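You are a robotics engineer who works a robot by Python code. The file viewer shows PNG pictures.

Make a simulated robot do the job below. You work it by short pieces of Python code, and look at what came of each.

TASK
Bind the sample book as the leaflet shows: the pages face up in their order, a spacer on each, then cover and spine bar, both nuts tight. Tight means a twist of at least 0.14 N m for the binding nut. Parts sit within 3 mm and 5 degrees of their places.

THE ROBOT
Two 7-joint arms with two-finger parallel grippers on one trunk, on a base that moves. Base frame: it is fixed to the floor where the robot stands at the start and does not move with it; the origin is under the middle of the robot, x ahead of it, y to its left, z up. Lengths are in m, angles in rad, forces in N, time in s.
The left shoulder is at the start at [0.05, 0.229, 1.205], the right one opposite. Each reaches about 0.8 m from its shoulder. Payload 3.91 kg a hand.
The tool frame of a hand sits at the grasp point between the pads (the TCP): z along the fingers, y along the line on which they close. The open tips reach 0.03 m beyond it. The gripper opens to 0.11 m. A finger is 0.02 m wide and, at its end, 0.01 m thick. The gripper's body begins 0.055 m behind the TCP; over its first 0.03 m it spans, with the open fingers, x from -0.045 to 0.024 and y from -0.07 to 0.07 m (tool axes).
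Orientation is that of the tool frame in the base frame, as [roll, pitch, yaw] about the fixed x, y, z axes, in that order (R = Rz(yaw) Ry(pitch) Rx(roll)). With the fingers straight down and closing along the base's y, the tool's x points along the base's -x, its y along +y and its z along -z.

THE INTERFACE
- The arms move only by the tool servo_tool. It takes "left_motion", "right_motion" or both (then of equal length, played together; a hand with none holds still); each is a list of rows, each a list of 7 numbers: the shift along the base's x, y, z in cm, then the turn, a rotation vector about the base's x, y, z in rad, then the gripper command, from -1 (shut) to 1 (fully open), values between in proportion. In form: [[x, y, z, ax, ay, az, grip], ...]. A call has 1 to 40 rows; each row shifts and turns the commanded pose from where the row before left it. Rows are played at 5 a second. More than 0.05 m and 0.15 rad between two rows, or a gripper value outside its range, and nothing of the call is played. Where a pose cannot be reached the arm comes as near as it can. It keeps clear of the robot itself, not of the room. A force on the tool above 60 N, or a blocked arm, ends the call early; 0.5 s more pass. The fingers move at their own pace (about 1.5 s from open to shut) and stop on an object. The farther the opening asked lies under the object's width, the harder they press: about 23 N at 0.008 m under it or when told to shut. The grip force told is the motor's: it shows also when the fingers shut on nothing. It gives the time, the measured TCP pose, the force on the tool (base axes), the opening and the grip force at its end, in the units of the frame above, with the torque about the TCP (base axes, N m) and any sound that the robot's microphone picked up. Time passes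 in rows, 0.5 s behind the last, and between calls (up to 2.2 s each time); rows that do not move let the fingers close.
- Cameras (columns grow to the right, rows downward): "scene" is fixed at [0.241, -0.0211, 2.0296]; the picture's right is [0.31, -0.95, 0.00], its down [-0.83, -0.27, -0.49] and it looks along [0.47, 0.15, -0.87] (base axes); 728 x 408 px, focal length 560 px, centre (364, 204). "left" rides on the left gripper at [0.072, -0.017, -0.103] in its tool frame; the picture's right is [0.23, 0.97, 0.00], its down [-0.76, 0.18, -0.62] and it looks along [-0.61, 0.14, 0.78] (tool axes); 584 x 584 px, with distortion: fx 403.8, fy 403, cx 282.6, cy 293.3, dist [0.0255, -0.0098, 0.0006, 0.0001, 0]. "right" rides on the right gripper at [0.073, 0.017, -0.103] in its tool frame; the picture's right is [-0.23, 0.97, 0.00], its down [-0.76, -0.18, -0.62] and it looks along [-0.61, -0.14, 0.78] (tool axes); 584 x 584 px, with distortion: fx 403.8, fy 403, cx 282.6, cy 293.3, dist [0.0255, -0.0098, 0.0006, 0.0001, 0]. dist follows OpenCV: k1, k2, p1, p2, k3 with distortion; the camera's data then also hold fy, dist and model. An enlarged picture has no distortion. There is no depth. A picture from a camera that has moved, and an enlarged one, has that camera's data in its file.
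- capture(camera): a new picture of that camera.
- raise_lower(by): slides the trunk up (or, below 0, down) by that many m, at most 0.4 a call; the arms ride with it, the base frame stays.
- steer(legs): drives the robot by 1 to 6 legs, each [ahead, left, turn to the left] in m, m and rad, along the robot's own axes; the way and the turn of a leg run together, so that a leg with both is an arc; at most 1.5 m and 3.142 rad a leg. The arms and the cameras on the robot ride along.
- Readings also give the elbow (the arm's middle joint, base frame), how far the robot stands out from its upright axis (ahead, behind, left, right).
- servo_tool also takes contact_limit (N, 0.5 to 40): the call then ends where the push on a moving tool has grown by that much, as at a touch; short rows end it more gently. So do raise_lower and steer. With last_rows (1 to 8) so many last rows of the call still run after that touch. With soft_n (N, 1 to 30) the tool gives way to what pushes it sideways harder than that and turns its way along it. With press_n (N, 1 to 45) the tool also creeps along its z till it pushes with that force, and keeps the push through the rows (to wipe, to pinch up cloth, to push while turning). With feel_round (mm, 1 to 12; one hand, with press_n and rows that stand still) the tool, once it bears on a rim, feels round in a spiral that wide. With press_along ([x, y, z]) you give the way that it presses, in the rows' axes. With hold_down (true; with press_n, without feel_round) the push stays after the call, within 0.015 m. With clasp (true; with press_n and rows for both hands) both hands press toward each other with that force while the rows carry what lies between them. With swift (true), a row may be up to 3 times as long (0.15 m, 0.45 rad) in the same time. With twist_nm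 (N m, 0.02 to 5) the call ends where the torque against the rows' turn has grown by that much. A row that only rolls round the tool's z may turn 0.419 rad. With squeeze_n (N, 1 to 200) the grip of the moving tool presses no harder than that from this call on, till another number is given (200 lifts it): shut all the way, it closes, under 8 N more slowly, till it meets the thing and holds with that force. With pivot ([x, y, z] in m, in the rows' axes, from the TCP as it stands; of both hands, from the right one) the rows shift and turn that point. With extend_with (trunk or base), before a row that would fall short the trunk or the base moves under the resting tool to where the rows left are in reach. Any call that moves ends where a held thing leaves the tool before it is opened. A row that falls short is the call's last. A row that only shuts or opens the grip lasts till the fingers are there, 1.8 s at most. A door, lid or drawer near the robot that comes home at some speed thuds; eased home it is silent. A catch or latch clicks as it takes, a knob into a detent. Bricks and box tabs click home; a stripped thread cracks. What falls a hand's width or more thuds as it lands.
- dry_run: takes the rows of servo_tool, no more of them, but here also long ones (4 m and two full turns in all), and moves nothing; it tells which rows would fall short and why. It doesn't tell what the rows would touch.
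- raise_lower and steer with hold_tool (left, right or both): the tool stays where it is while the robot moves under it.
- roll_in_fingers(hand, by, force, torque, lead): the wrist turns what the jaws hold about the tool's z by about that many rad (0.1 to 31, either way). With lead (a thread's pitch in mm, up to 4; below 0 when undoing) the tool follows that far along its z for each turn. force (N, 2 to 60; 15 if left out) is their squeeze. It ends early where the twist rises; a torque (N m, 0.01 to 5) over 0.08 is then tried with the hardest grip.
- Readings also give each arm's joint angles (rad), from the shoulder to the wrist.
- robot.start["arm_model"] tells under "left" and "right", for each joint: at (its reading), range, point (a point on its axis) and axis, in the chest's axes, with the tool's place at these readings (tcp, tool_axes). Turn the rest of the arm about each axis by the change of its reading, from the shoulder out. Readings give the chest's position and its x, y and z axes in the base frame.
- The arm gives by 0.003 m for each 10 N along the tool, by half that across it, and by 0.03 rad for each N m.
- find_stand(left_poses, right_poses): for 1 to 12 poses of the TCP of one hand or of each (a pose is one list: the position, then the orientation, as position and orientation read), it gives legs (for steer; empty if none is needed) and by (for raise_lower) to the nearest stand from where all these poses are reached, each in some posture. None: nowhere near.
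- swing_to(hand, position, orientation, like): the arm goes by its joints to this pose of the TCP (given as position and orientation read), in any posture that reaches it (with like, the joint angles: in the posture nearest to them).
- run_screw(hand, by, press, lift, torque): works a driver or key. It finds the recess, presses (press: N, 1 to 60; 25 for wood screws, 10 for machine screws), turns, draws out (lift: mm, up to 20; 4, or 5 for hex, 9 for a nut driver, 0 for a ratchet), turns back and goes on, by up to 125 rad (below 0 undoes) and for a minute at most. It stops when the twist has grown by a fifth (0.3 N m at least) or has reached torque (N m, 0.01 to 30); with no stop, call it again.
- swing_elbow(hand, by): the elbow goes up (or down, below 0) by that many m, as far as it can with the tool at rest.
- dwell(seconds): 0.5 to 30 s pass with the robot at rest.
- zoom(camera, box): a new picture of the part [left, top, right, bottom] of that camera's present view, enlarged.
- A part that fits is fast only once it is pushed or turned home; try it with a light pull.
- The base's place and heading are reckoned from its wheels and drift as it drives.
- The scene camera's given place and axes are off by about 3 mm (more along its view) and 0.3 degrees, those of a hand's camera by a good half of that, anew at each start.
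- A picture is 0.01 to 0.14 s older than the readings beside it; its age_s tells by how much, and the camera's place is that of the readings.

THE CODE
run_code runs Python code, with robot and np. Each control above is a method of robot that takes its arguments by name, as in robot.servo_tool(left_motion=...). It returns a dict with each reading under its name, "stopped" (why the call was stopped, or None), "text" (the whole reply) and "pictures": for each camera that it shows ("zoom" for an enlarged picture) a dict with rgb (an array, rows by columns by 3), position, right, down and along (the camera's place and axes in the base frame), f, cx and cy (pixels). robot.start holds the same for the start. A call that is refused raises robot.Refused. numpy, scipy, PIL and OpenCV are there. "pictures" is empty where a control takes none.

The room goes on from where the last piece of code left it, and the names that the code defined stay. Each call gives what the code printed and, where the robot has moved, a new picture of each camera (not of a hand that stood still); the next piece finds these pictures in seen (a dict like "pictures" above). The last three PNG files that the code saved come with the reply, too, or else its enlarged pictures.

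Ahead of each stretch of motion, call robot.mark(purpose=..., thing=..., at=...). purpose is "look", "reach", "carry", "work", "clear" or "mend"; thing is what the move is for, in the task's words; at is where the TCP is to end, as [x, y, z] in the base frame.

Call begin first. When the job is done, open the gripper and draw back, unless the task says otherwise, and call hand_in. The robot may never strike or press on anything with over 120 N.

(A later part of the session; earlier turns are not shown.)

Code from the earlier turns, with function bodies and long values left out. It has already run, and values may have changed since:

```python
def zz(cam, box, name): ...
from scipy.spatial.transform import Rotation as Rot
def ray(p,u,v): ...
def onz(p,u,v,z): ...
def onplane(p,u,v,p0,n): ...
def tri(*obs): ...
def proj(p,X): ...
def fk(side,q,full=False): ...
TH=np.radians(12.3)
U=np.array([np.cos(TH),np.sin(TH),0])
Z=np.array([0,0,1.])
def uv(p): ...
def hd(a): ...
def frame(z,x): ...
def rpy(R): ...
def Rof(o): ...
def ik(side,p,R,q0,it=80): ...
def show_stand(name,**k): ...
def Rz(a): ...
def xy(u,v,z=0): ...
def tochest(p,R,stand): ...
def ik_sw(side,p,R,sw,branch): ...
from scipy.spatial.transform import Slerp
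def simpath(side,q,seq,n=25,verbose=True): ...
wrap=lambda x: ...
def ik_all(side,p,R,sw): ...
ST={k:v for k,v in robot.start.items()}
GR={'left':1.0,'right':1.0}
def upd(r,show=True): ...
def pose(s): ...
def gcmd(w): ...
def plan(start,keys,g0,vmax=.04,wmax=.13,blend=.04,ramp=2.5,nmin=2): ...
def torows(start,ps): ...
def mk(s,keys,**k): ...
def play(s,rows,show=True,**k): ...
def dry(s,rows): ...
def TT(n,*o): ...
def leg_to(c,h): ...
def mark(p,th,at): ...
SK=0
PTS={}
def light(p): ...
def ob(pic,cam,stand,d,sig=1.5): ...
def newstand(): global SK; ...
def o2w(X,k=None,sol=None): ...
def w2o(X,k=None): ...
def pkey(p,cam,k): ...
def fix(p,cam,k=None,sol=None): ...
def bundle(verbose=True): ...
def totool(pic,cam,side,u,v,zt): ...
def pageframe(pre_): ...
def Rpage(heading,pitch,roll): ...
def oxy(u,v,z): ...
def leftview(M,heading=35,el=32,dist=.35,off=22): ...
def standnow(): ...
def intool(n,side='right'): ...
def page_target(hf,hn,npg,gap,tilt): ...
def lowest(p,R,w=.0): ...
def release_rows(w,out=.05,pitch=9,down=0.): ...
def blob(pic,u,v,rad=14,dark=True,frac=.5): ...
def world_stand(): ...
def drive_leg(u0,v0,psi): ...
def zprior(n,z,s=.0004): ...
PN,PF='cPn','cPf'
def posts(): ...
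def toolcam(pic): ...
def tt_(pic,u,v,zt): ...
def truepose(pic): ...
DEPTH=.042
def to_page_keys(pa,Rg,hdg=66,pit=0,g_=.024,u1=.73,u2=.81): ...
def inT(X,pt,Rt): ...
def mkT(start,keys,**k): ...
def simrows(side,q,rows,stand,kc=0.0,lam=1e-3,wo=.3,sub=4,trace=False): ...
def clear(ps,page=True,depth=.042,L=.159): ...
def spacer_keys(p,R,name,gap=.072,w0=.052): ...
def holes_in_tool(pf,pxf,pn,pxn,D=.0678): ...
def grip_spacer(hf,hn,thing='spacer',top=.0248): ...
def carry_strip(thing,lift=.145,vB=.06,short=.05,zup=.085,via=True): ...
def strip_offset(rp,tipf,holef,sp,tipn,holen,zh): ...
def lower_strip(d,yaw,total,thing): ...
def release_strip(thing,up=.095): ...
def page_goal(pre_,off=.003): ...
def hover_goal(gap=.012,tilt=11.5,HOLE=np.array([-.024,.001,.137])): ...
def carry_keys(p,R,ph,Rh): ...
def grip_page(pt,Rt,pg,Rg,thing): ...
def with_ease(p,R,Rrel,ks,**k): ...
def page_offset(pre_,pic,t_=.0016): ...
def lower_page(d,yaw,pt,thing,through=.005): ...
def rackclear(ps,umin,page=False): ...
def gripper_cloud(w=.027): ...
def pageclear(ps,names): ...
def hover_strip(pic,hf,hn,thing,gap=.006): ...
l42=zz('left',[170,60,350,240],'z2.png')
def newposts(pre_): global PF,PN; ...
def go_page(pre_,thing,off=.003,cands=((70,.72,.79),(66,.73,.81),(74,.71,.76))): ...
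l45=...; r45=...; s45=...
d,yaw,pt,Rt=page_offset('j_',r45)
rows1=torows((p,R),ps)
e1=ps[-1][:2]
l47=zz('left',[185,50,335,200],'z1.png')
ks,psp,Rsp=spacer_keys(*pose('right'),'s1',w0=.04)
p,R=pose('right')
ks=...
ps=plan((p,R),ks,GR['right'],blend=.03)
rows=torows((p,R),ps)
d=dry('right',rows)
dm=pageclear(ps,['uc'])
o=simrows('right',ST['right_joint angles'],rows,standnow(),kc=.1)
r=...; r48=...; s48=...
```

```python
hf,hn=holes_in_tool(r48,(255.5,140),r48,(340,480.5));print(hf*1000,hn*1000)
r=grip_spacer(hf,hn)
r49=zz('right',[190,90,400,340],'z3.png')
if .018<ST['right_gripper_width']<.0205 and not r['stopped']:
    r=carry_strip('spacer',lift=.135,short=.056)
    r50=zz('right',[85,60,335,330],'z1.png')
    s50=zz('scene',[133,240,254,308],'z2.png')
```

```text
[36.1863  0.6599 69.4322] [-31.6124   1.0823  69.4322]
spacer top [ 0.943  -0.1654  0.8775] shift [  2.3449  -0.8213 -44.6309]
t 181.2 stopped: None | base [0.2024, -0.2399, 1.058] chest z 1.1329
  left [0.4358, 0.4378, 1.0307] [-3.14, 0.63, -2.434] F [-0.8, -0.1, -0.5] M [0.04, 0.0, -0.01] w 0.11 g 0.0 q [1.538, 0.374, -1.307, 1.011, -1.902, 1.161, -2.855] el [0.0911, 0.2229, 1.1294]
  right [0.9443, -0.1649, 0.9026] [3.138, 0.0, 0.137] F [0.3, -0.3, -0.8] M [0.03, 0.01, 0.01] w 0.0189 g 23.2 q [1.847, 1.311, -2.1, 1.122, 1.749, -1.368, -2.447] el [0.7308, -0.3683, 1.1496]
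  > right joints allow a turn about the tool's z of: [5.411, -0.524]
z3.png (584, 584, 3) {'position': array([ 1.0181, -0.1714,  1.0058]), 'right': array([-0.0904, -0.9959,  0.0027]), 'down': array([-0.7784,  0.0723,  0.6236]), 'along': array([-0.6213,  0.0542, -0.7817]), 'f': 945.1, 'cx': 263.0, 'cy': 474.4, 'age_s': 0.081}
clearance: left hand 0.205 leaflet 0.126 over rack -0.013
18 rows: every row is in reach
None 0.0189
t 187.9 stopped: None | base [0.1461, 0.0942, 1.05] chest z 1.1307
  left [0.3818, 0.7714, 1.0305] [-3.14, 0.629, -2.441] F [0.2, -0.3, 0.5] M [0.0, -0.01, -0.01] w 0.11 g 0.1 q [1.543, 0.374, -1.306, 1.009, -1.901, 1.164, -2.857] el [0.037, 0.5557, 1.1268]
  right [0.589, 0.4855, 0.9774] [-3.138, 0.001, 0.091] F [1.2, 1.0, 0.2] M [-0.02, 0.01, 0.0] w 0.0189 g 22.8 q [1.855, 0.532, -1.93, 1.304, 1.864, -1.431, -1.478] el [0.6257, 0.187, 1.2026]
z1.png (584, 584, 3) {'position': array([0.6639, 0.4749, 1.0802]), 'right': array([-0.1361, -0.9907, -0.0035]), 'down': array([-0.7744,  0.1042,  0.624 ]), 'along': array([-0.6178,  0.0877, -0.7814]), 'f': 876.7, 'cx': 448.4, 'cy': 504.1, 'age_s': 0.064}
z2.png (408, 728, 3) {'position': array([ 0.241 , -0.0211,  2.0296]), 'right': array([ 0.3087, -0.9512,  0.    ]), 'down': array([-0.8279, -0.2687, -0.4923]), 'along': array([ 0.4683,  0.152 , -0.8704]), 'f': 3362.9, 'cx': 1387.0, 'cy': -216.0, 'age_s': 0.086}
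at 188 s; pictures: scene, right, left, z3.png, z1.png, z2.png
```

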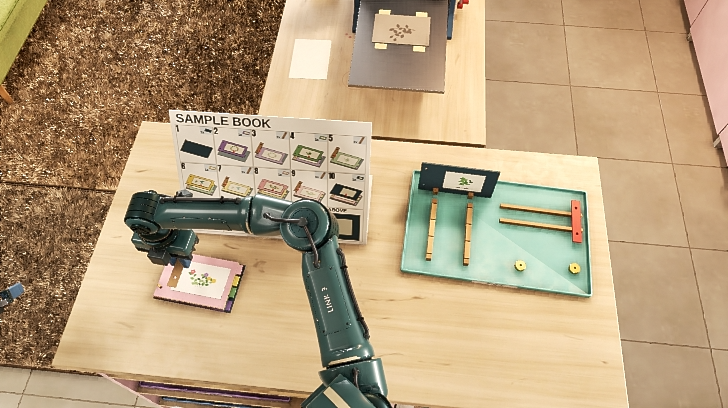

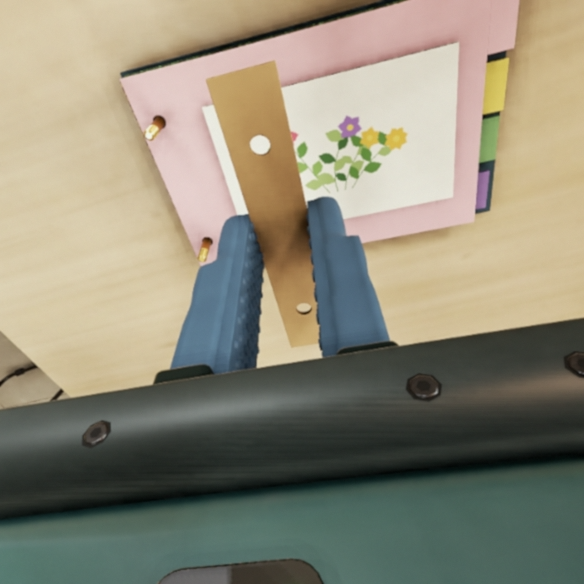

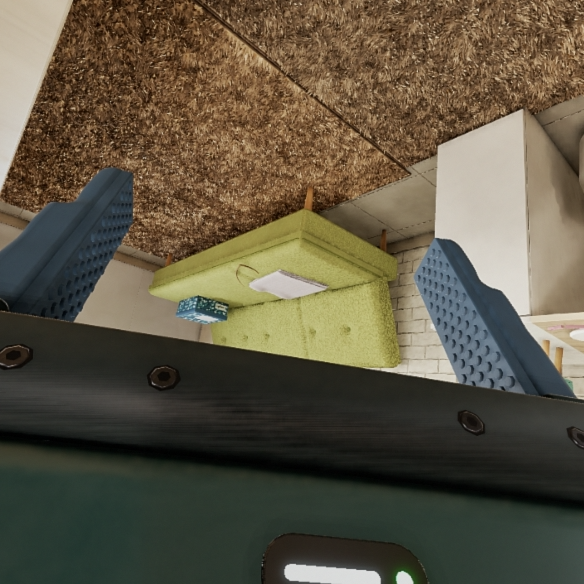

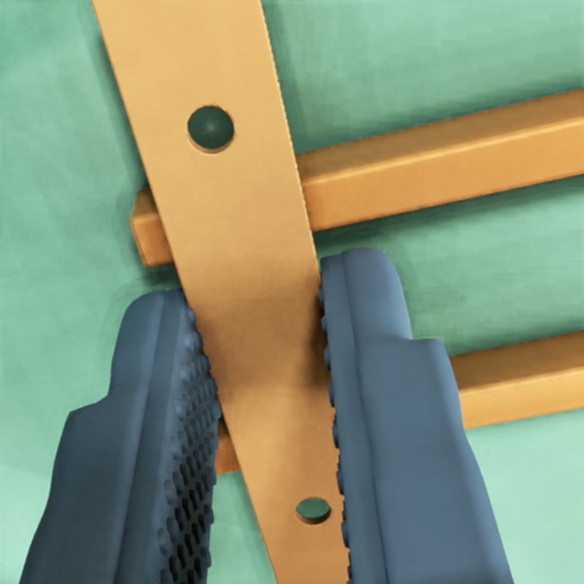

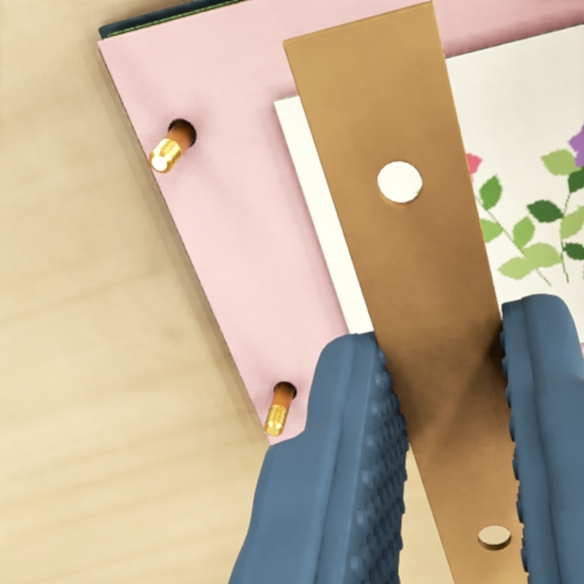

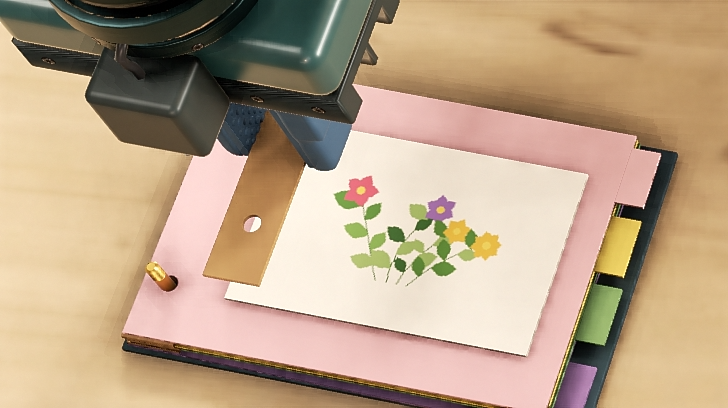

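```python
ob(s48,'scene',0,{'kpTL':(293.5,84.5),'kpTR':(587.5,138),'kpBR':(526.5,319),'kpBL':(224.5,262),'kfl':(441,174)},.8)
ob(l47,'left',7,{'iPn':(338,429),'iPf':(126.5,527.5),'kpTL':(48,418),'kpBL':(267,287)})
ob(r50,'right',SK,{'iPf':(159.5,163.5),'iPn':(272,430),'kpTL':(274,101)},1.2)
ob(seen['right'],'right',SK,{'kpTR':(459,42),'kpBR':(453.5,196.5),'kfl':(350,127.5)},.7)
sd=bundle(False)
hf,hn=holes_in_tool(r50,(400,183),r50,(494.5,538));print(hf,hn,holes_in_tool(r50,(159.5,163.5),r50,(272,430)))
r=hover_strip(r50,hf,hn,'spacer')
s51=zz('scene',[110,240,231,308],'z1.png')
r51=zz('right',[215,100,315,200],'z2.png')
```

```text
rms 0.3812352781398411
('s', 8) [-6.63 -1.82 26.5 ] +- [1.74 1.89 3.76]
[0.0338 0.0003 0.0249] [-0.034   0.0004  0.0249] (array([ 0.0301, -0.0551,  0.0861]), array([-0.0377, -0.0554,  0.0861]))
[ 0.001   0.0002 -0.0004] [ 30.4771 -54.6639  85.164 ] [-37.398  -54.9972  85.438 ]
t 189.7 stopped: None | base [0.1461, 0.0946, 1.05] chest z 1.1307
  left [0.3818, 0.7717, 1.0306] [-3.14, 0.629, -2.441] F [-0.1, -0.5, 0.4] M [-0.01, 0.01, -0.05] w 0.11 g 0.2 q [1.543, 0.374, -1.306, 1.009, -1.899, 1.164, -2.857] el [0.037, 0.5557, 1.1268]
  right [0.5814, 0.539, 0.9229] [-3.139, 0.002, 0.085] F [0.1, 0.4, 0.1] M [0.01, 0.01, -0.03] w 0.0189 g 22.8 q [1.695, 0.332, -1.908, 0.991, 1.838, -1.389, -1.56] el [0.5896, 0.243, 1.1624]
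  > right joints allow a turn about the tool's z of: [4.712, -1.396]
z1.png (408, 728, 3) {'position': array([ 0.241 , -0.0211,  2.0296]), 'right': array([ 0.3087, -0.9512,  0.    ]), 'down': array([-0.8279, -0.2687, -0.4923]), 'along': array([ 0.4683,  0.152 , -0.8704]), 'f': 3362.9, 'cx': 1525.0, 'cy': -216.0, 'age_s': 0.073}
z2.png (584, 584, 3) {'position': array([0.6539, 0.5288, 1.0264]), 'right': array([-0.144 , -0.9896, -0.0019]), 'down': array([-0.7724,  0.1111,  0.6253]), 'along': array([-0.6186,  0.0916, -0.7804]), 'f': 2362.0, 'cx': 394.6, 'cy': 1128.9, 'age_s': 0.085}
at 190 s; pictures: scene, right, z1.png, z2.png
```

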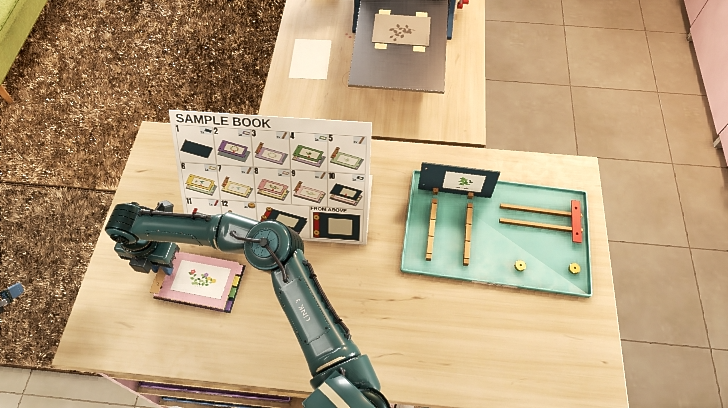

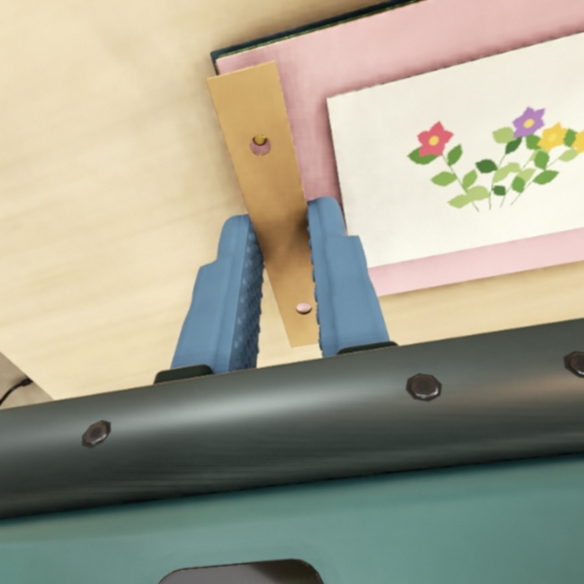

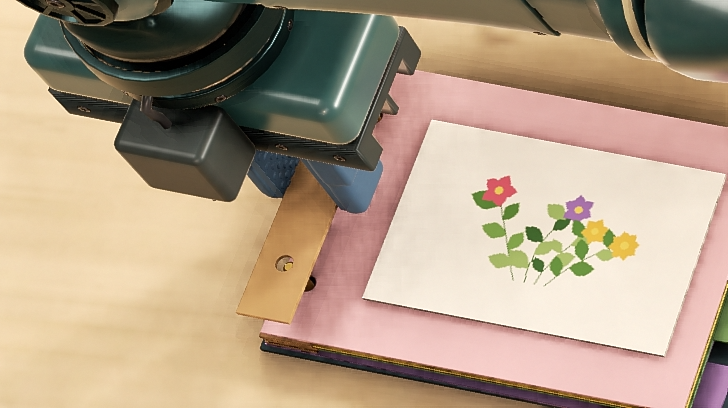

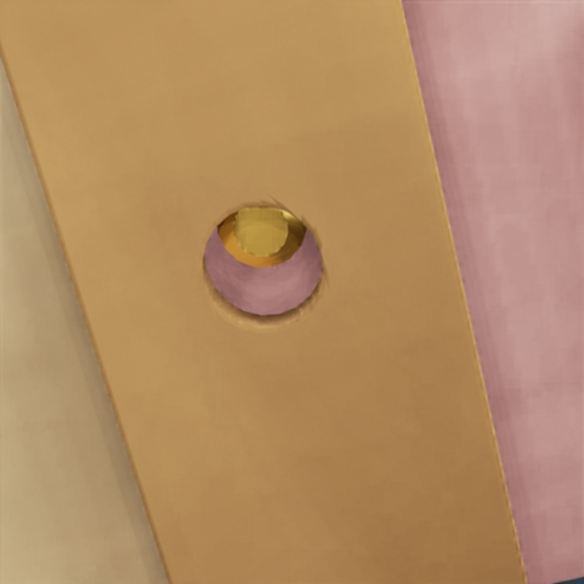

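```python
d,yaw,g_=strip_offset(r51,(262,229),(266,265),s51,(290.2,267),(284.5,263.5),hf[2])
ztop=PTS['kpTL'][2]-.002;tipz=PTS[PN][2]+g_-(.03-hf[2]);total=tipz-ztop-.0025;print(ztop,tipz,total)
r=lower_strip(d,yaw,total,'spacer')
r52=zz('right',[170,60,420,350],'z1.png')
```

```text
gap 4.5 far [ 0.4838  0.3325 -4.4666] near [ 0.5471 -0.3894 -4.4663] yaw 0.0107
0.8738545613340176 0.8912126037754867 0.014858042441469101
t 191.3 stopped: None | base [0.1461, 0.0946, 1.05] chest z 1.1295
  left [0.3817, 0.7717, 1.0308] [-3.14, 0.629, -2.441] F [0.3, 0.3, -0.2] M [0.02, 0.0, -0.02] w 0.11 g 0.1 q [1.546, 0.372, -1.304, 1.007, -1.899, 1.168, -2.857] el [0.0394, 0.5588, 1.1269]
  right [0.5823, 0.5384, 0.9074] [-3.139, 0.002, 0.099] F [0.6, -0.4, 0.3] M [0.02, 0.0, 0.02] w 0.0189 g 23.3 q [1.686, 0.323, -1.946, 0.984, 1.855, -1.353, -1.581] el [0.5876, 0.2447, 1.1598]
  > right joints allow a turn about the tool's z of: [4.712, -1.396]
z1.png (584, 584, 3) {'position': array([0.6567, 0.531 , 1.0107]), 'right': array([-0.1296, -0.9915, -0.0024]), 'down': array([-0.7748,  0.0997,  0.6244]), 'along': array([-0.6189,  0.0828, -0.7811]), 'f': 815.8, 'cx': 267.0, 'cy': 469.2, 'age_s': 0.085}
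at 191 s; pictures: scene, right, z1.png
```

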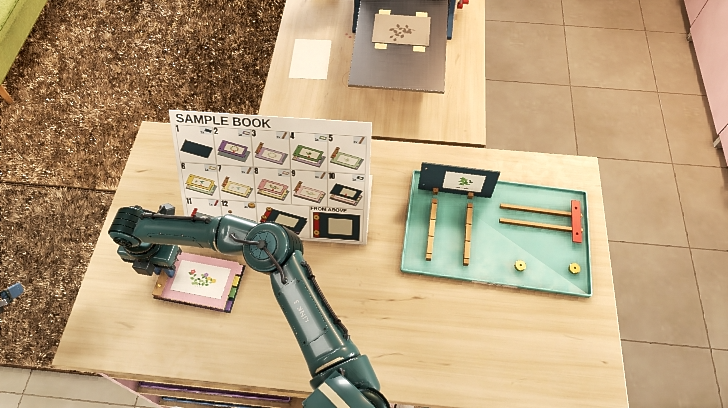

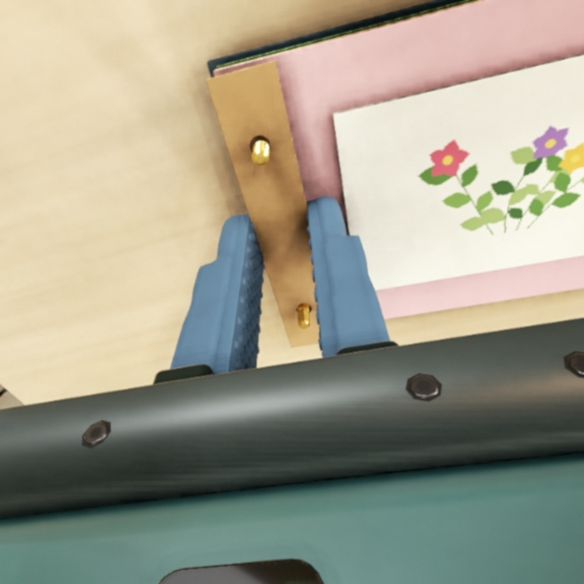

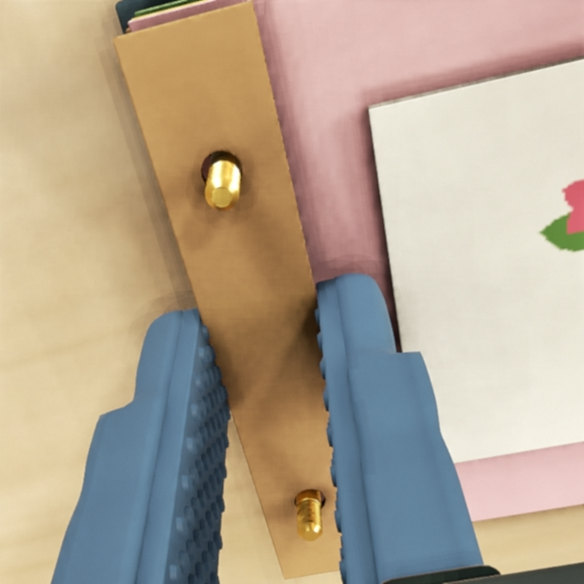

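```python
r=release_strip('spacer',.09);print(r['stopped'])
r53=zz('right',[170,10,420,260],'z1.png')
s53=zz('scene',[133,246,254,314],'z3.png')
cw,hw=world_stand();print(uv(cw),np.degrees(hw-TH))
lg,cA=drive_leg(.159,-.287,51.5);print(lg)
mark('reach','cover',w2o(PTS['ucTR'])-Z*.03)
r=upd(robot.steer(legs=[lg]));newstand()
l54=zz('left',[140,60,320,240],'z2.png')
```

```text
None
z1.png (584, 584, 3) {'position': array([0.6535, 0.5313, 1.1003]), 'right': array([-0.1295, -0.9916, -0.0007]), 'down': array([-0.7739,  0.1006,  0.6254]), 'along': array([-0.62  ,  0.0816, -0.7803]), 'f': 945.4, 'cx': 263.1, 'cy': 660.3, 'age_s': 0.069}
z3.png (408, 728, 3) {'position': array([ 0.241 , -0.0211,  2.0296]), 'right': array([ 0.3087, -0.9512,  0.    ]), 'down': array([-0.8279, -0.2687, -0.4923]), 'along': array([ 0.4683,  0.152 , -0.8704]), 'f': 3362.9, 'cx': 1387.0, 'cy': -252.0, 'age_s': 0.091}
[0.156  0.0609 0.    ] 49.37890784133224
[-0.266359997934011, -0.22390848842625483, 0.03702004190698638]
t 196.1 stopped: None | base [0.2226, -0.2508, 1.087] chest z 1.1327
  left [0.4319, 0.434, 1.0307] [3.141, 0.632, -2.403] F [0.6, 0.7, 0.3] M [0.01, 0.03, 0.01] w 0.11 g 0.1 q [1.541, 0.374, -1.306, 1.011, -1.901, 1.162, -2.855] el [0.0936, 0.2086, 1.1318]
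  right [0.6395, 0.2105, 0.998] [-3.141, 0.002, 0.135] F [0.5, 0.4, -0.8] M [0.01, 0.0, -0.01] w 0.0259 g 0.0 q [1.817, 0.325, -1.888, 0.969, 1.897, -1.511, -1.592] el [0.6553, -0.088, 1.1969]
z2.png (584, 584, 3) {'position': array([0.3536, 0.341 , 1.0727]), 'right': array([-0.7903,  0.5977, -0.1347]), 'down': array([0.065 , 0.3004, 0.9516]), 'along': array([ 0.6093,  0.7433, -0.2763]), 'f': 1313.3, 'cx': 462.2, 'cy': 756.4, 'age_s': 0.096}
at 196 s; pictures: scene, right, left, z1.png, z3.png, z2.png
```

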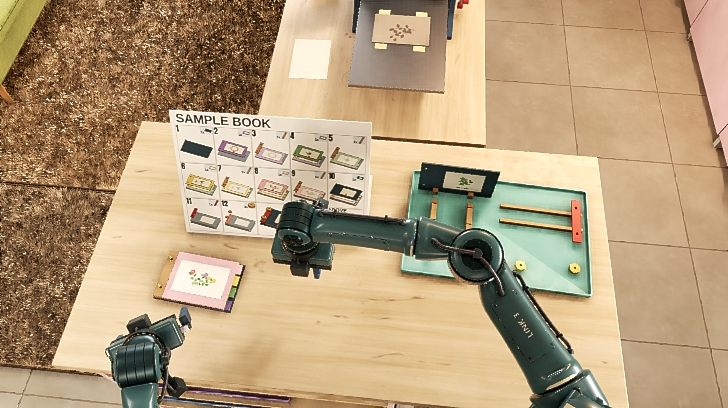

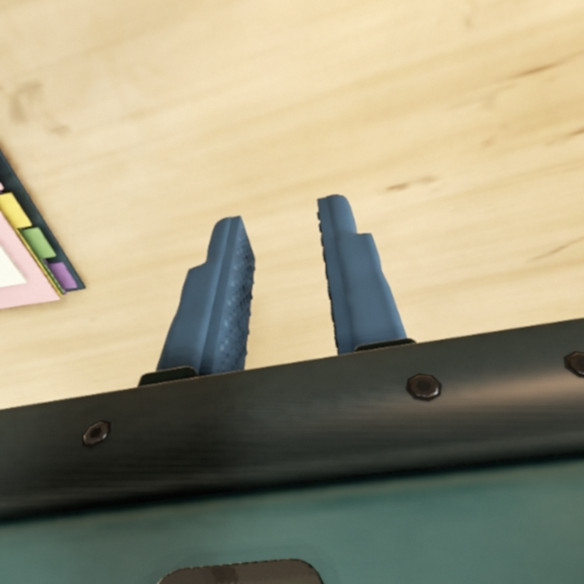

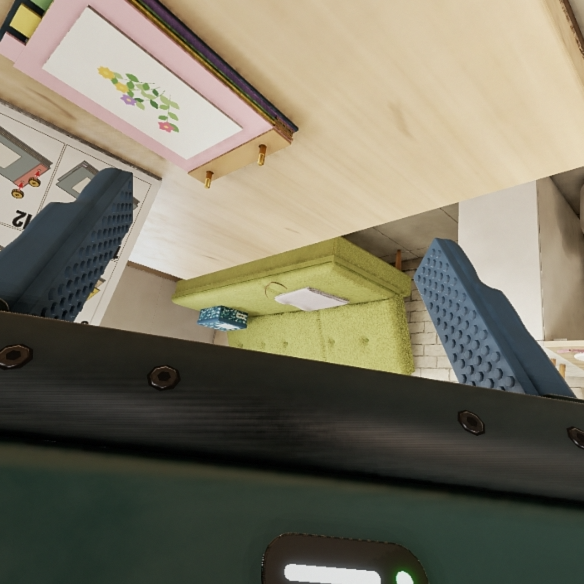

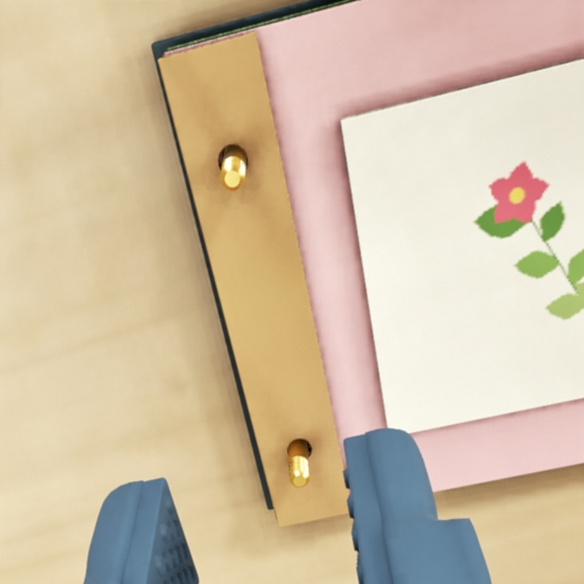

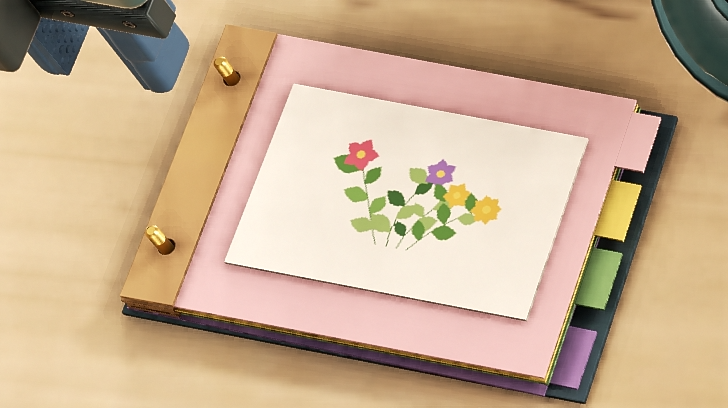

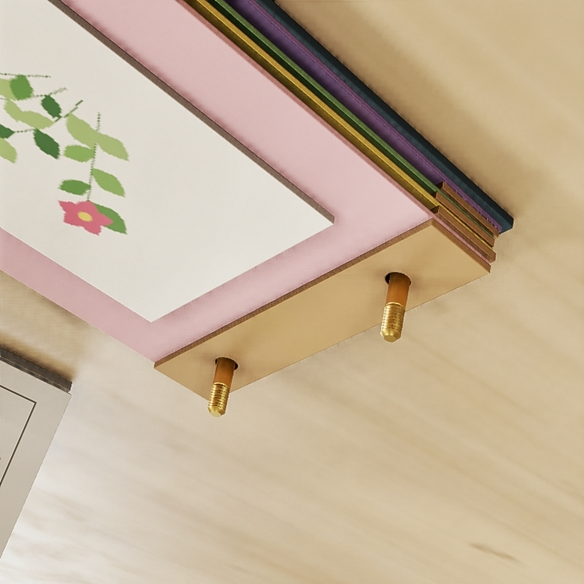

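```python
ob(s53,'scene',0,{'kfr':(361,154),'iPf':(220.3,61.3),'iPn':(152.5,231)},.8)
ob(r53,'right',SK-1,{'iPf':(232,180),'iPn':(300,480),'kpTL':(341,121),'kfr':(516,195)})
ob(l54,'left',SK,{'iPn':(390,337.5),'iPf':(216,413),'kpTL':(151,323),'kpBL':(334,222),'kfr':(85,217)})
ob(seen['left'],'left',SK,{'kpTR':(42,68),'kpBR':(88,6.5)},.7)
sd=bundle(False)
cw,hw=world_stand();print(uv(cw),np.degrees(hw-TH))
DROP=.031
pg,Rg,pa=page_goal('uc',.0012);pa=pg-Rg[:,2]*(DEPTH+.02);st=pose('right')
ph,Rh=hover_goal(tilt=11,HOLE=np.array([-.025,-.0014,.153]))
def cover_keys(p,R): return [(p+Z*.075,R,-1),(oxy(.82,-.20,1.035),Rpage(104,2,70),-1),(oxy(.705,-.04,1.02),Rpage(106,8,90),-1),(oxy(.69,.10,.985),Rpage(99,12,90),-1),(ph+Z*.02,Rh,-1),(ph,Rh,-1)]
Rm=Slerp([0,1],Rot.from_matrix([st[1],Rpage(68,0,0)]))(.5).as_matrix();g_=gcmd(.024)
ks=[(oxy(.72,-.14,1.04),Rm,g_),(oxy(.79,-.28,1.04),Rpage(68,0,0),g_),(pa+Z*.035-U*.045-Rg[:,2]*.012,Rg,g_),(pa,Rg,g_)]
ps=plan(st,ks,GR['right'],ramp=3,blend=.03);rows=torows(st,ps);clear(ps,page=False);dm=pageclear(ps,['uc'])
d=dry('right',rows);d2=dry('right',torows(st,ks+[(pg,Rg,0)]+cover_keys(pg,Rg)))
o=simrows('right',ST['right_joint angles'],rows,standnow(),kc=.1);print(np.round(o[-1],2),o[:,3].max(),o[:,7].min(),o[:,8].max())
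if 'every row' in d['text'] and 'every row' in d2['text'] and dm>.015:
    mark('reach','cover',pg);r=play('right',rows)
    r55=zz('right',[215,45,425,255],'z1.png')
    r55b=zz('right',[235,180,425,370],'z2.png')
    print(proj(fix(r55,'right'),[PTS[n] for n in ('ucTL','ucTR')]))
```

```text
rms 0.3842584455048671
('s', 9) [ 1.84  2.88 32.77] +- [3.32 1.8  4.3 ]
[ 0.1665 -0.29    0.    ] 51.85833113049696
clearance: left hand 0.165 leaflet 0.127 over rack 0.023
nearest page (np.float64(0.026822077714445777), 21, 'uc') 23
23 rows: every row is in reach
11 rows: every row is in reach
[ 1.29  1.3  -2.38  0.56  0.96  1.62 -2.13  1.09  0.  ] 2.382728816621111 1.0325316823212167 0.09691264992690837
t 201.0 stopped: None | base [0.2227, -0.2512, 1.087] chest z 1.1308
  left [0.4321, 0.434, 1.0304] [3.141, 0.632, -2.403] F [0.2, 0.0, 0.1] M [-0.01, 0.0, 0.02] w 0.11 g 0.1 q [1.541, 0.374, -1.306, 1.009, -1.901, 1.164, -2.855] el [0.0953, 0.2074, 1.1286]
  right [0.9874, -0.1762, 0.9467] [-1.927, -1.567, 0.488] F [-0.3, -0.8, 0.7] M [0.01, 0.0, -0.01] w 0.0241 g 0.0 q [1.216, 1.328, -2.199, 0.571, 0.845, 1.59, -2.11] el [0.7461, -0.379, 1.0907]
  > right joints allow a turn about the tool's z of: [5.061, -0.873]
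z1.png (584, 584, 3) {'position': array([ 1.0165, -0.2771,  1.0198]), 'right': array([ 0.9654,  0.125 , -0.2293]), 'down': array([-0.0976, -0.6415, -0.7608]), 'along': array([-0.2422,  0.7568, -0.6071]), 'f': 1125.5, 'cx': 188.2, 'cy': 689.6, 'age_s': 0.089}
z2.png (584, 584, 3) {'position': array([ 1.0165, -0.2771,  1.0198]), 'right': array([ 0.9654,  0.125 , -0.2293]), 'down': array([-0.0976, -0.6415, -0.7608]), 'along': array([-0.2422,  0.7568, -0.6071]), 'f': 1240.7, 'cx': 146.9, 'cy': 348.1, 'age_s': 0.089}
[[169.6787  20.474 ]
 [148.1774 229.7093]]
at 201 s; pictures: scene, right, z1.png, z2.png
```

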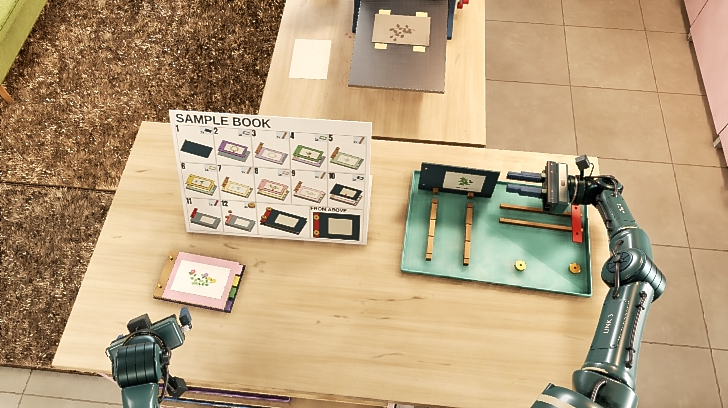

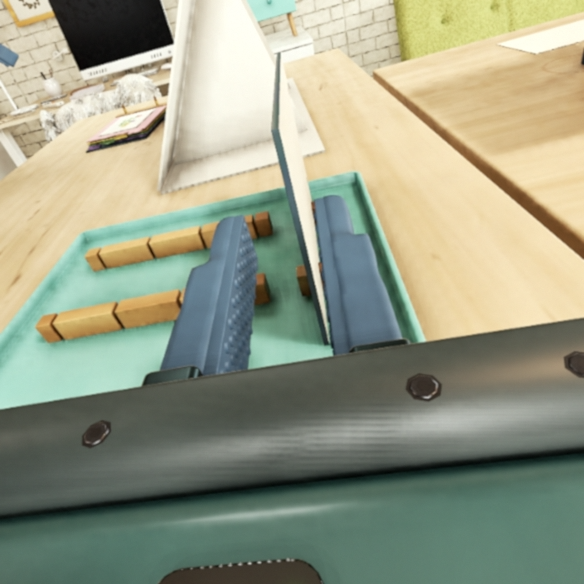

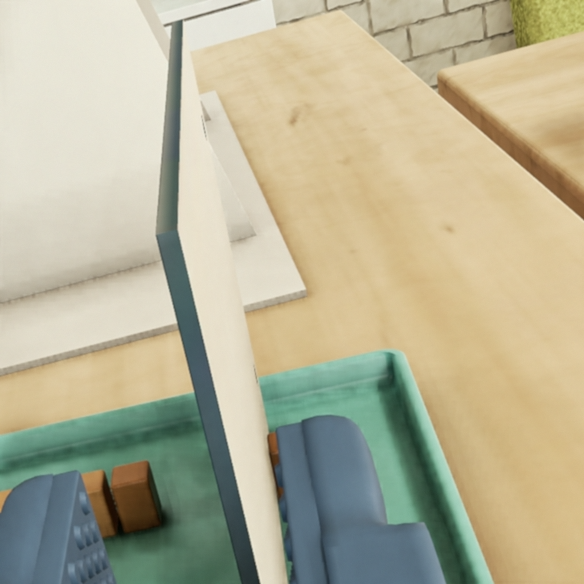

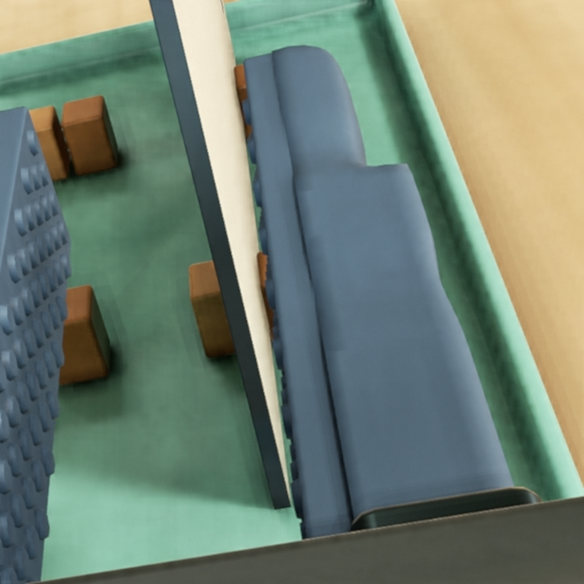

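```python
ob(r55,'right',SK,{'ucTL':(171,23),'ucTR':(157,237)})
sd=bundle(False)
cw,hw=world_stand();print(uv(cw),np.degrees(hw-TH))
pt,Rt=truepose(r55)
a1=inT(PTS['ucTR'],pt,Rt);a0=inT(PTS['ucTL'],pt,Rt);zf=a1[2];print(a1*1000,a0*1000)
Tf,Tb,Bf,Bb=tt_(r55,157,237,zf),tt_(r55,177,234,zf),tt_(r55b,275,508,zf),tt_(r55b,290,507,zf);Lf=tt_(r55,171,23,a0[2]);Lb=tt_(r55,183,22,a0[2])
print(Tf*1000,Tb*1000,Bf*1000,Bb*1000,Lf*1000,Lb*1000,'up',Rt.T@Z)
tt=Rt@((Lf+Lb)/2-(Tf+Tb)/2);tt[2]=0;tt/=np.linalg.norm(tt);Rg=frame(tt,Z)
foot=pt+Rt@((Bf+Bb)/2);top=pt+Rt@((Tf+Tb)/2);aa=np.cross(tt,Z);print('lean',(top-foot)@aa*1000)
pg=top-aa*((top-foot)@aa)*.93+tt*(DEPTH-.03)-Z*DROP
print(Rt.T@(pg-pt)*1000,Rot.from_matrix(Rt.T@Rg).as_rotvec())
r=grip_page(pt,Rt,pg,Rg,'cover')
r56=zz('right',[200,40,460,300],'z1.png')
```

```text
rms 0.3875795752273986
('s', 9) [ 0.96  3.56 31.75] +- [0.98 1.31 1.84]
[ 0.1658 -0.2896  0.    ] 51.7995027150127
[29.9904  2.1833 51.0739] [ 29.9997   2.2797 227.6177]
[29.8522  2.2389 51.0739] [29.6265  4.8627 51.0739] [-83.74     2.6929  51.0739] [-84.0889   5.2644  51.0739] [ 30.158    2.0838 227.6177] [ 29.681    5.0914 227.6177] up [ 1.     -0.0024 -0.0003]
lean -0.15564145638894777
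[-1.2563  3.7723 63.0839] [-0.0002  0.0003 -0.0024]
t 203.6 stopped: None | base [0.2227, -0.2512, 1.087] chest z 1.1308
  left [0.4319, 0.4339, 1.0305] [-3.14, 0.632, -2.403] F [0.1, -0.4, 0.0] M [0.01, 0.03, 0.01] w 0.11 g 0.0 q [1.541, 0.374, -1.306, 1.009, -1.901, 1.164, -2.857] el [0.0953, 0.2074, 1.1286]
  right [0.9823, -0.1137, 0.9472] [-1.218, -1.566, -0.224] F [-1.3, -0.4, -0.2] M [-0.02, 0.03, 0.07] w 0.0024 g 23.2 q [1.292, 1.276, -2.159, 0.653, 0.782, 1.438, -2.122] el [0.7509, -0.3604, 1.0938]
  > right joints allow a turn about the tool's z of: [5.061, -0.873]
z1.png (584, 584, 3) {'position': array([ 1.0134, -0.213 ,  1.0176]), 'right': array([ 0.965 ,  0.1252, -0.2305]), 'down': array([-0.0991, -0.64  , -0.762 ]), 'along': array([-0.2429,  0.7582, -0.6051]), 'f': 910.1, 'cx': 185.9, 'cy': 568.3, 'age_s': 0.09}
at 204 s; pictures: scene, right, z1.png
```

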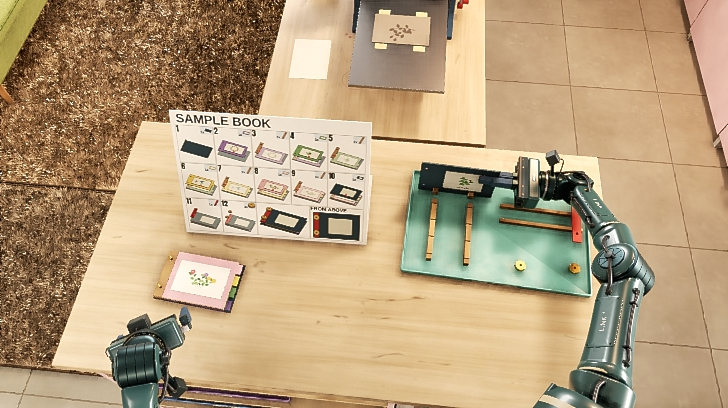

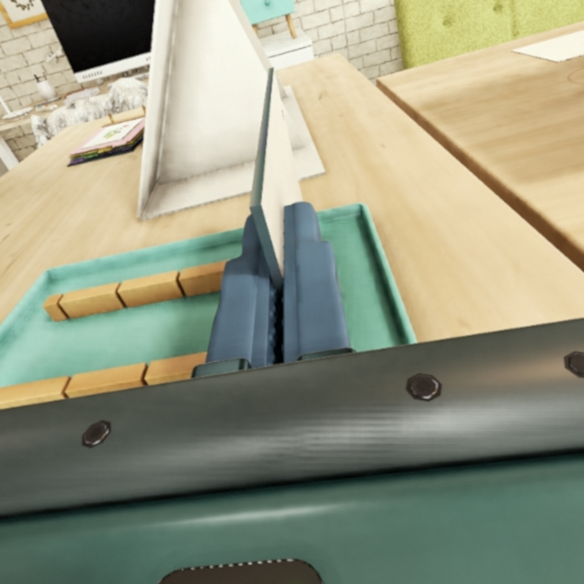

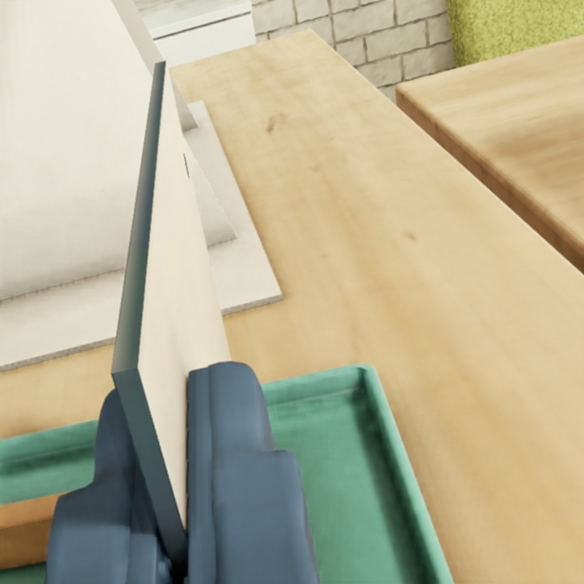

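```python
print(tt_(r56,112,375,-.012)*1000,tt_(r56,155,64,.1645)*1000)
p,R=pose('right');Rrel=Rz(.002)@R;p_=p+[-.0003,0,0]
ph,Rh=hover_goal(tilt=11,HOLE=np.array([-.0254,-.001,.1528]))
ks=[(p_+Z*.075,Rrel,-1),(oxy(.80,-.235,1.03),Rpage(105,2,70),-1),(oxy(.705,-.07,1.02),Rpage(106,8,90),-1),(oxy(.69,.09,.985),Rpage(99,12,90),-1),(ph+Z*.02,Rh,-1),(ph,Rh,-1)]
ps=with_ease(p_,R,Rrel,ks,vmax=.034,blend=.03,ramp=2.5);clear(ps[8:],L=.177);rows=torows((p,R),ps);d=dry('right',rows)
o=simrows('right',ST['right_joint angles'],rows,standnow(),kc=.1);print(np.round(o[-1],2),o[:,7].min(),o[:,8].max());print(np.round(rows[:8],2))
```

```text
[ 31.6005  -1.2547 -12.    ] [ 31.7423  -1.29   164.5   ]
clearance: left hand 0.081 leaflet 0.041 over rack -0.030
34 rows: every row is in reach
[ 1.22  0.29 -1.42  0.83 -0.27  0.02 -0.02  1.03  0.  ] 1.029963619608989 2.8389643002598707e-11
[[-0.03  0.    0.2  -0.   -0.    0.   -1.  ]
 [ 0.    0.    0.4   0.    0.    0.   -1.  ]
 [ 0.    0.    0.6   0.    0.    0.   -1.  ]
 [-0.    0.    0.65 -0.   -0.    0.   -1.  ]
 [ 0.    0.    1.96  0.    0.    0.   -1.  ]
 [-0.3   0.06  2.64 -0.01  0.02  0.   -1.  ]
 [-1.02  0.22  1.1  -0.02  0.08  0.01 -1.  ]
 [-1.49  0.32  0.09 -0.03  0.12  0.01 -1.  ]]
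at 204 s; pictures: scene
```

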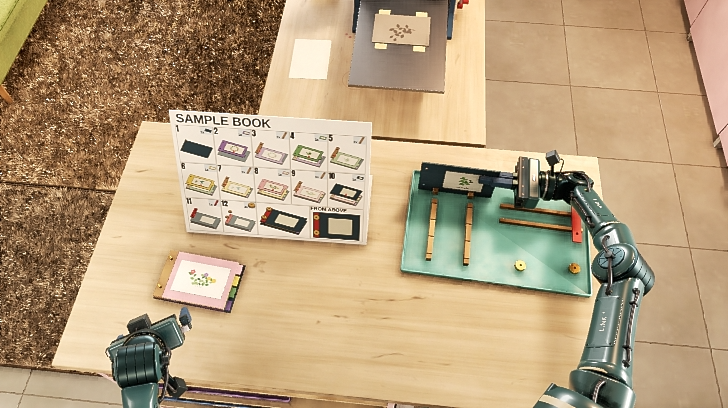

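```python
mark('carry','cover',ph)
r=play('right',rows)
s57=zz('scene',[130,238,251,306],'z1.png')
l57=zz('left',[190,105,305,220],'z2.png')
r57=zz('right',[250,65,400,230],'z3.png')
```

```text
t 210.8 stopped: None | base [0.2227, -0.2512, 1.087] chest z 1.1306
  left [0.4321, 0.4339, 1.0305] [-3.14, 0.632, -2.403] F [-0.4, 0.3, -1.1] M [-0.02, 0.01, -0.01] w 0.11 g 0.1 q [1.543, 0.374, -1.306, 1.009, -1.899, 1.164, -2.857] el [0.0953, 0.2074, 1.1286]
  right [0.6263, 0.3872, 0.9298] [-1.763, -0.001, 0.086] F [-0.6, -0.1, -0.8] M [-0.04, -0.03, 0.01] w 0.0024 g 23.0 q [1.241, 0.29, -1.477, 0.829, 0.574, 0.03, -0.815] el [0.6423, -0.09, 1.0301]
  > right joints allow a turn about the tool's z of: [4.538, -4.014]
z1.png (408, 728, 3) {'position': array([ 0.241 , -0.0211,  2.0296]), 'right': array([ 0.3087, -0.9512,  0.    ]), 'down': array([-0.8279, -0.2687, -0.4923]), 'along': array([ 0.4683,  0.152 , -0.8704]), 'f': 3362.9, 'cx': 1405.0, 'cy': -204.0, 'age_s': 0.082}
z2.png (584, 584, 3) {'position': array([0.3538, 0.3408, 1.0725]), 'right': array([-0.7902,  0.5978, -0.1348]), 'down': array([0.0652, 0.3006, 0.9516]), 'along': array([ 0.6094,  0.7431, -0.2765]), 'f': 2053.7, 'cx': 470.2, 'cy': 956.1, 'age_s': 0.068}
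z3.png (584, 584, 3) {'position': array([0.7079, 0.2906, 0.9337]), 'right': array([-0.2104, -0.2035, -0.9562]), 'down': array([-0.7099, -0.6408,  0.2926]), 'along': array([-0.6722,  0.7403, -0.0097]), 'f': 1437.9, 'cx': 141.4, 'cy': 809.4, 'age_s': 0.093}
at 211 s; pictures: scene, right, z1.png, z2.png, z3.png
```

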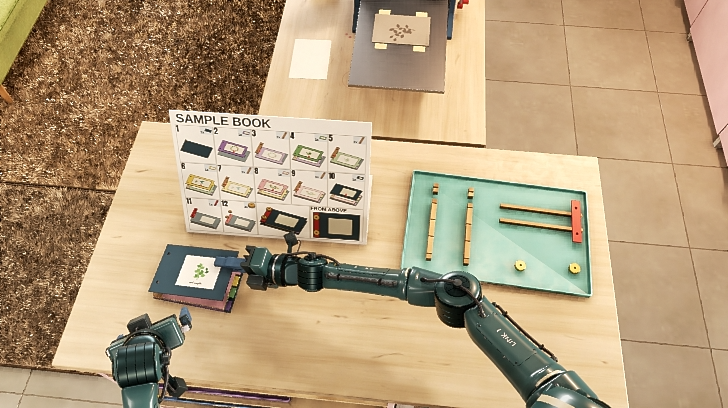

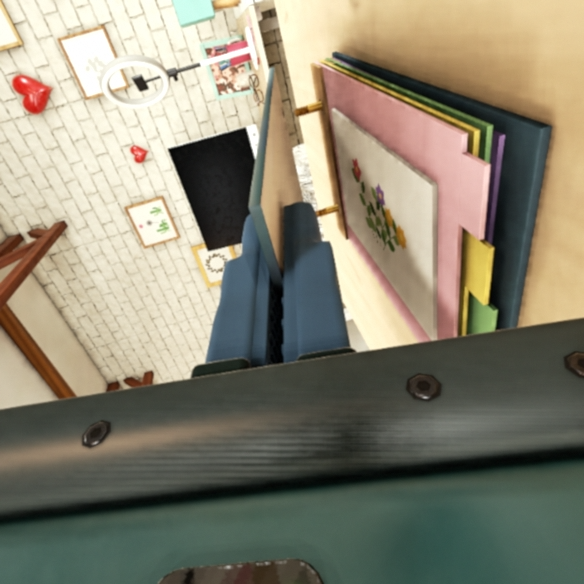

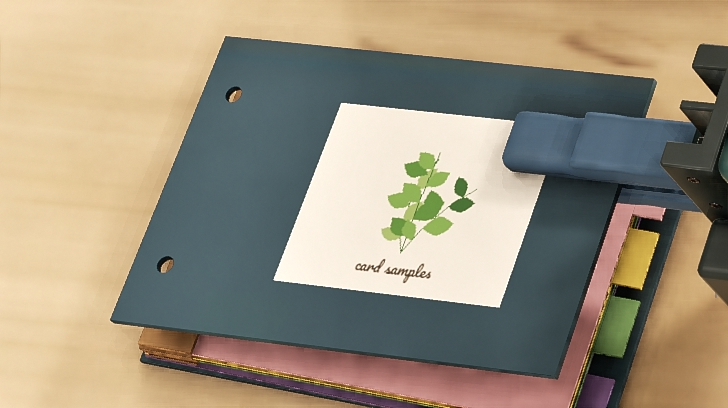

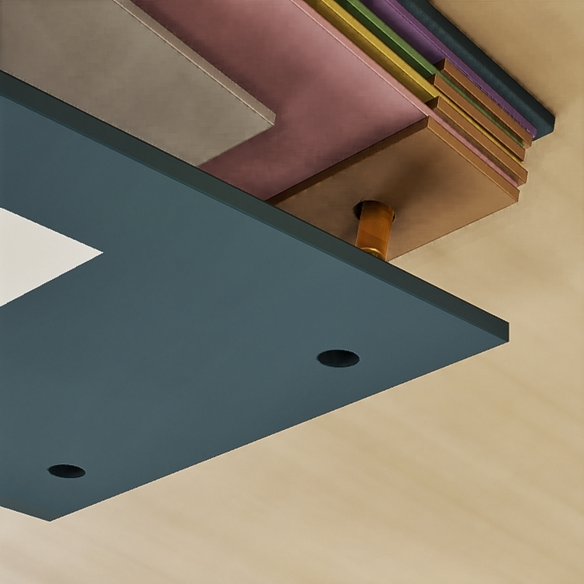

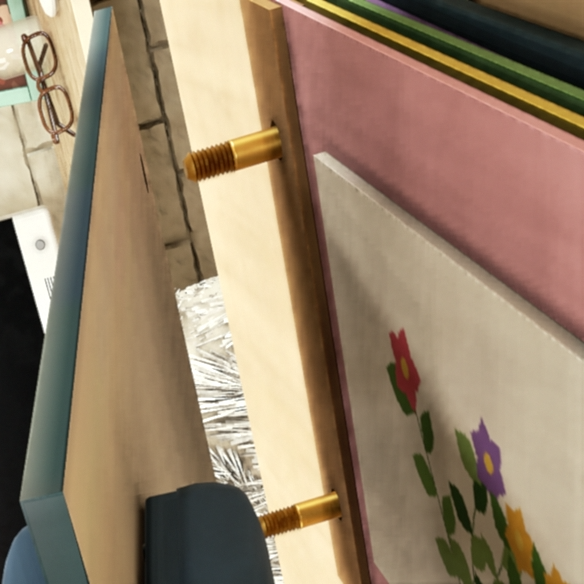

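```python
ob(s57,'scene',0,{'m_hf':(233.5,94.5),'m_hn':(165.5,265),'m_TL':(225,37),'m_BL':(110,319),'m_pBL':(274,280),'m_TR':(655,79)},.8)
ob(l57,'left',SK,{'m_hn':(338.5,358.5),'m_hf':(67,471),'m_TL':(50,521),'m_BL':(509,342),'m_pBL':(103,253),'kpBL':(274,125),'m_sh':(375,212),'m_sc':(518,200)})
ob(l54,'left',SK,{'m_sh':(397,279.5),'m_sc':(490,271)});zprior('m_sh',.8765,.001);zprior('m_sc',.8765,.001)
ob(r57,'right',SK,{'iPf':(184,168),'m_TL':(94,12),'m_TR':(21,501),'kpTL':(314,157),'kfr':(404,368)})
sd=bundle(False)
d,yaw,pt,Rt=page_offset('m_',r57,.003)
if np.linalg.norm(d[:2])<.004 and -.015<d[2]<-.006:
    r=lower_page(d,yaw,pt,'cover',through=.0055)
    s58=zz('scene',[130,238,251,306],'z1.png')
    l58=zz('left',[190,100,300,210],'z2.png')
```

```text
rms 0.3891822265400502
('s', 9) [ 0.86  2.82 32.13] +- [0.94 1.09 1.59]
m_hf [0.6231 0.5378 0.9018] [  9.2785  -0.4835 151.5962]
m_hn [0.5553 0.5319 0.9017] [-58.7828  -0.3691 151.4814]
iPf [0.6212 0.5384 0.8922] [  7.3995   8.8485 154.2364]
iPn [0.5536 0.5328 0.8919] [-60.4631   9.0643 154.4328]
tip-hole [-1.9383  0.6602 -9.6641] [-1.7645  0.9623 -9.8227] yaw -0.0042 lowest 0.8836054029977801
t 212.5 stopped: None | base [0.2227, -0.2512, 1.087] chest z 1.1306
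  left [0.432, 0.4339, 1.0305] [-3.14, 0.632, -2.403] F [0.7, -0.1, -0.6] M [-0.02, 0.04, 0.01] w 0.11 g 0.1 q [1.543, 0.374, -1.306, 1.009, -1.899, 1.164, -2.857] el [0.0953, 0.2074, 1.1286]
  right [0.6223, 0.3897, 0.9155] [-1.763, 0.0, 0.08] F [0.6, 0.7, -0.1] M [-0.02, 0.0, -0.01] w 0.0024 g 22.7 q [1.199, 0.264, -1.428, 0.796, 0.546, 0.037, -0.841] el [0.6361, -0.0894, 1.02]
  > right joints allow a turn about the tool's z of: [4.538, -3.84]
z1.png (408, 728, 3) {'position': array([ 0.241 , -0.0211,  2.0296]), 'right': array([ 0.3087, -0.9512,  0.    ]), 'down': array([-0.8279, -0.2687, -0.4923]), 'along': array([ 0.4683,  0.152 , -0.8704]), 'f': 3362.9, 'cx': 1405.0, 'cy': -204.0, 'age_s': 0.082}
z2.png (584, 584, 3) {'position': array([0.3537, 0.3408, 1.0724]), 'right': array([-0.7903,  0.5977, -0.1348]), 'down': array([0.0651, 0.3007, 0.9515]), 'along': array([ 0.6093,  0.7432, -0.2766]), 'f': 2148.2, 'cx': 491.4, 'cy': 1026.6, 'age_s': 0.069}
at 213 s; pictures: scene, right, z1.png, z2.png
```

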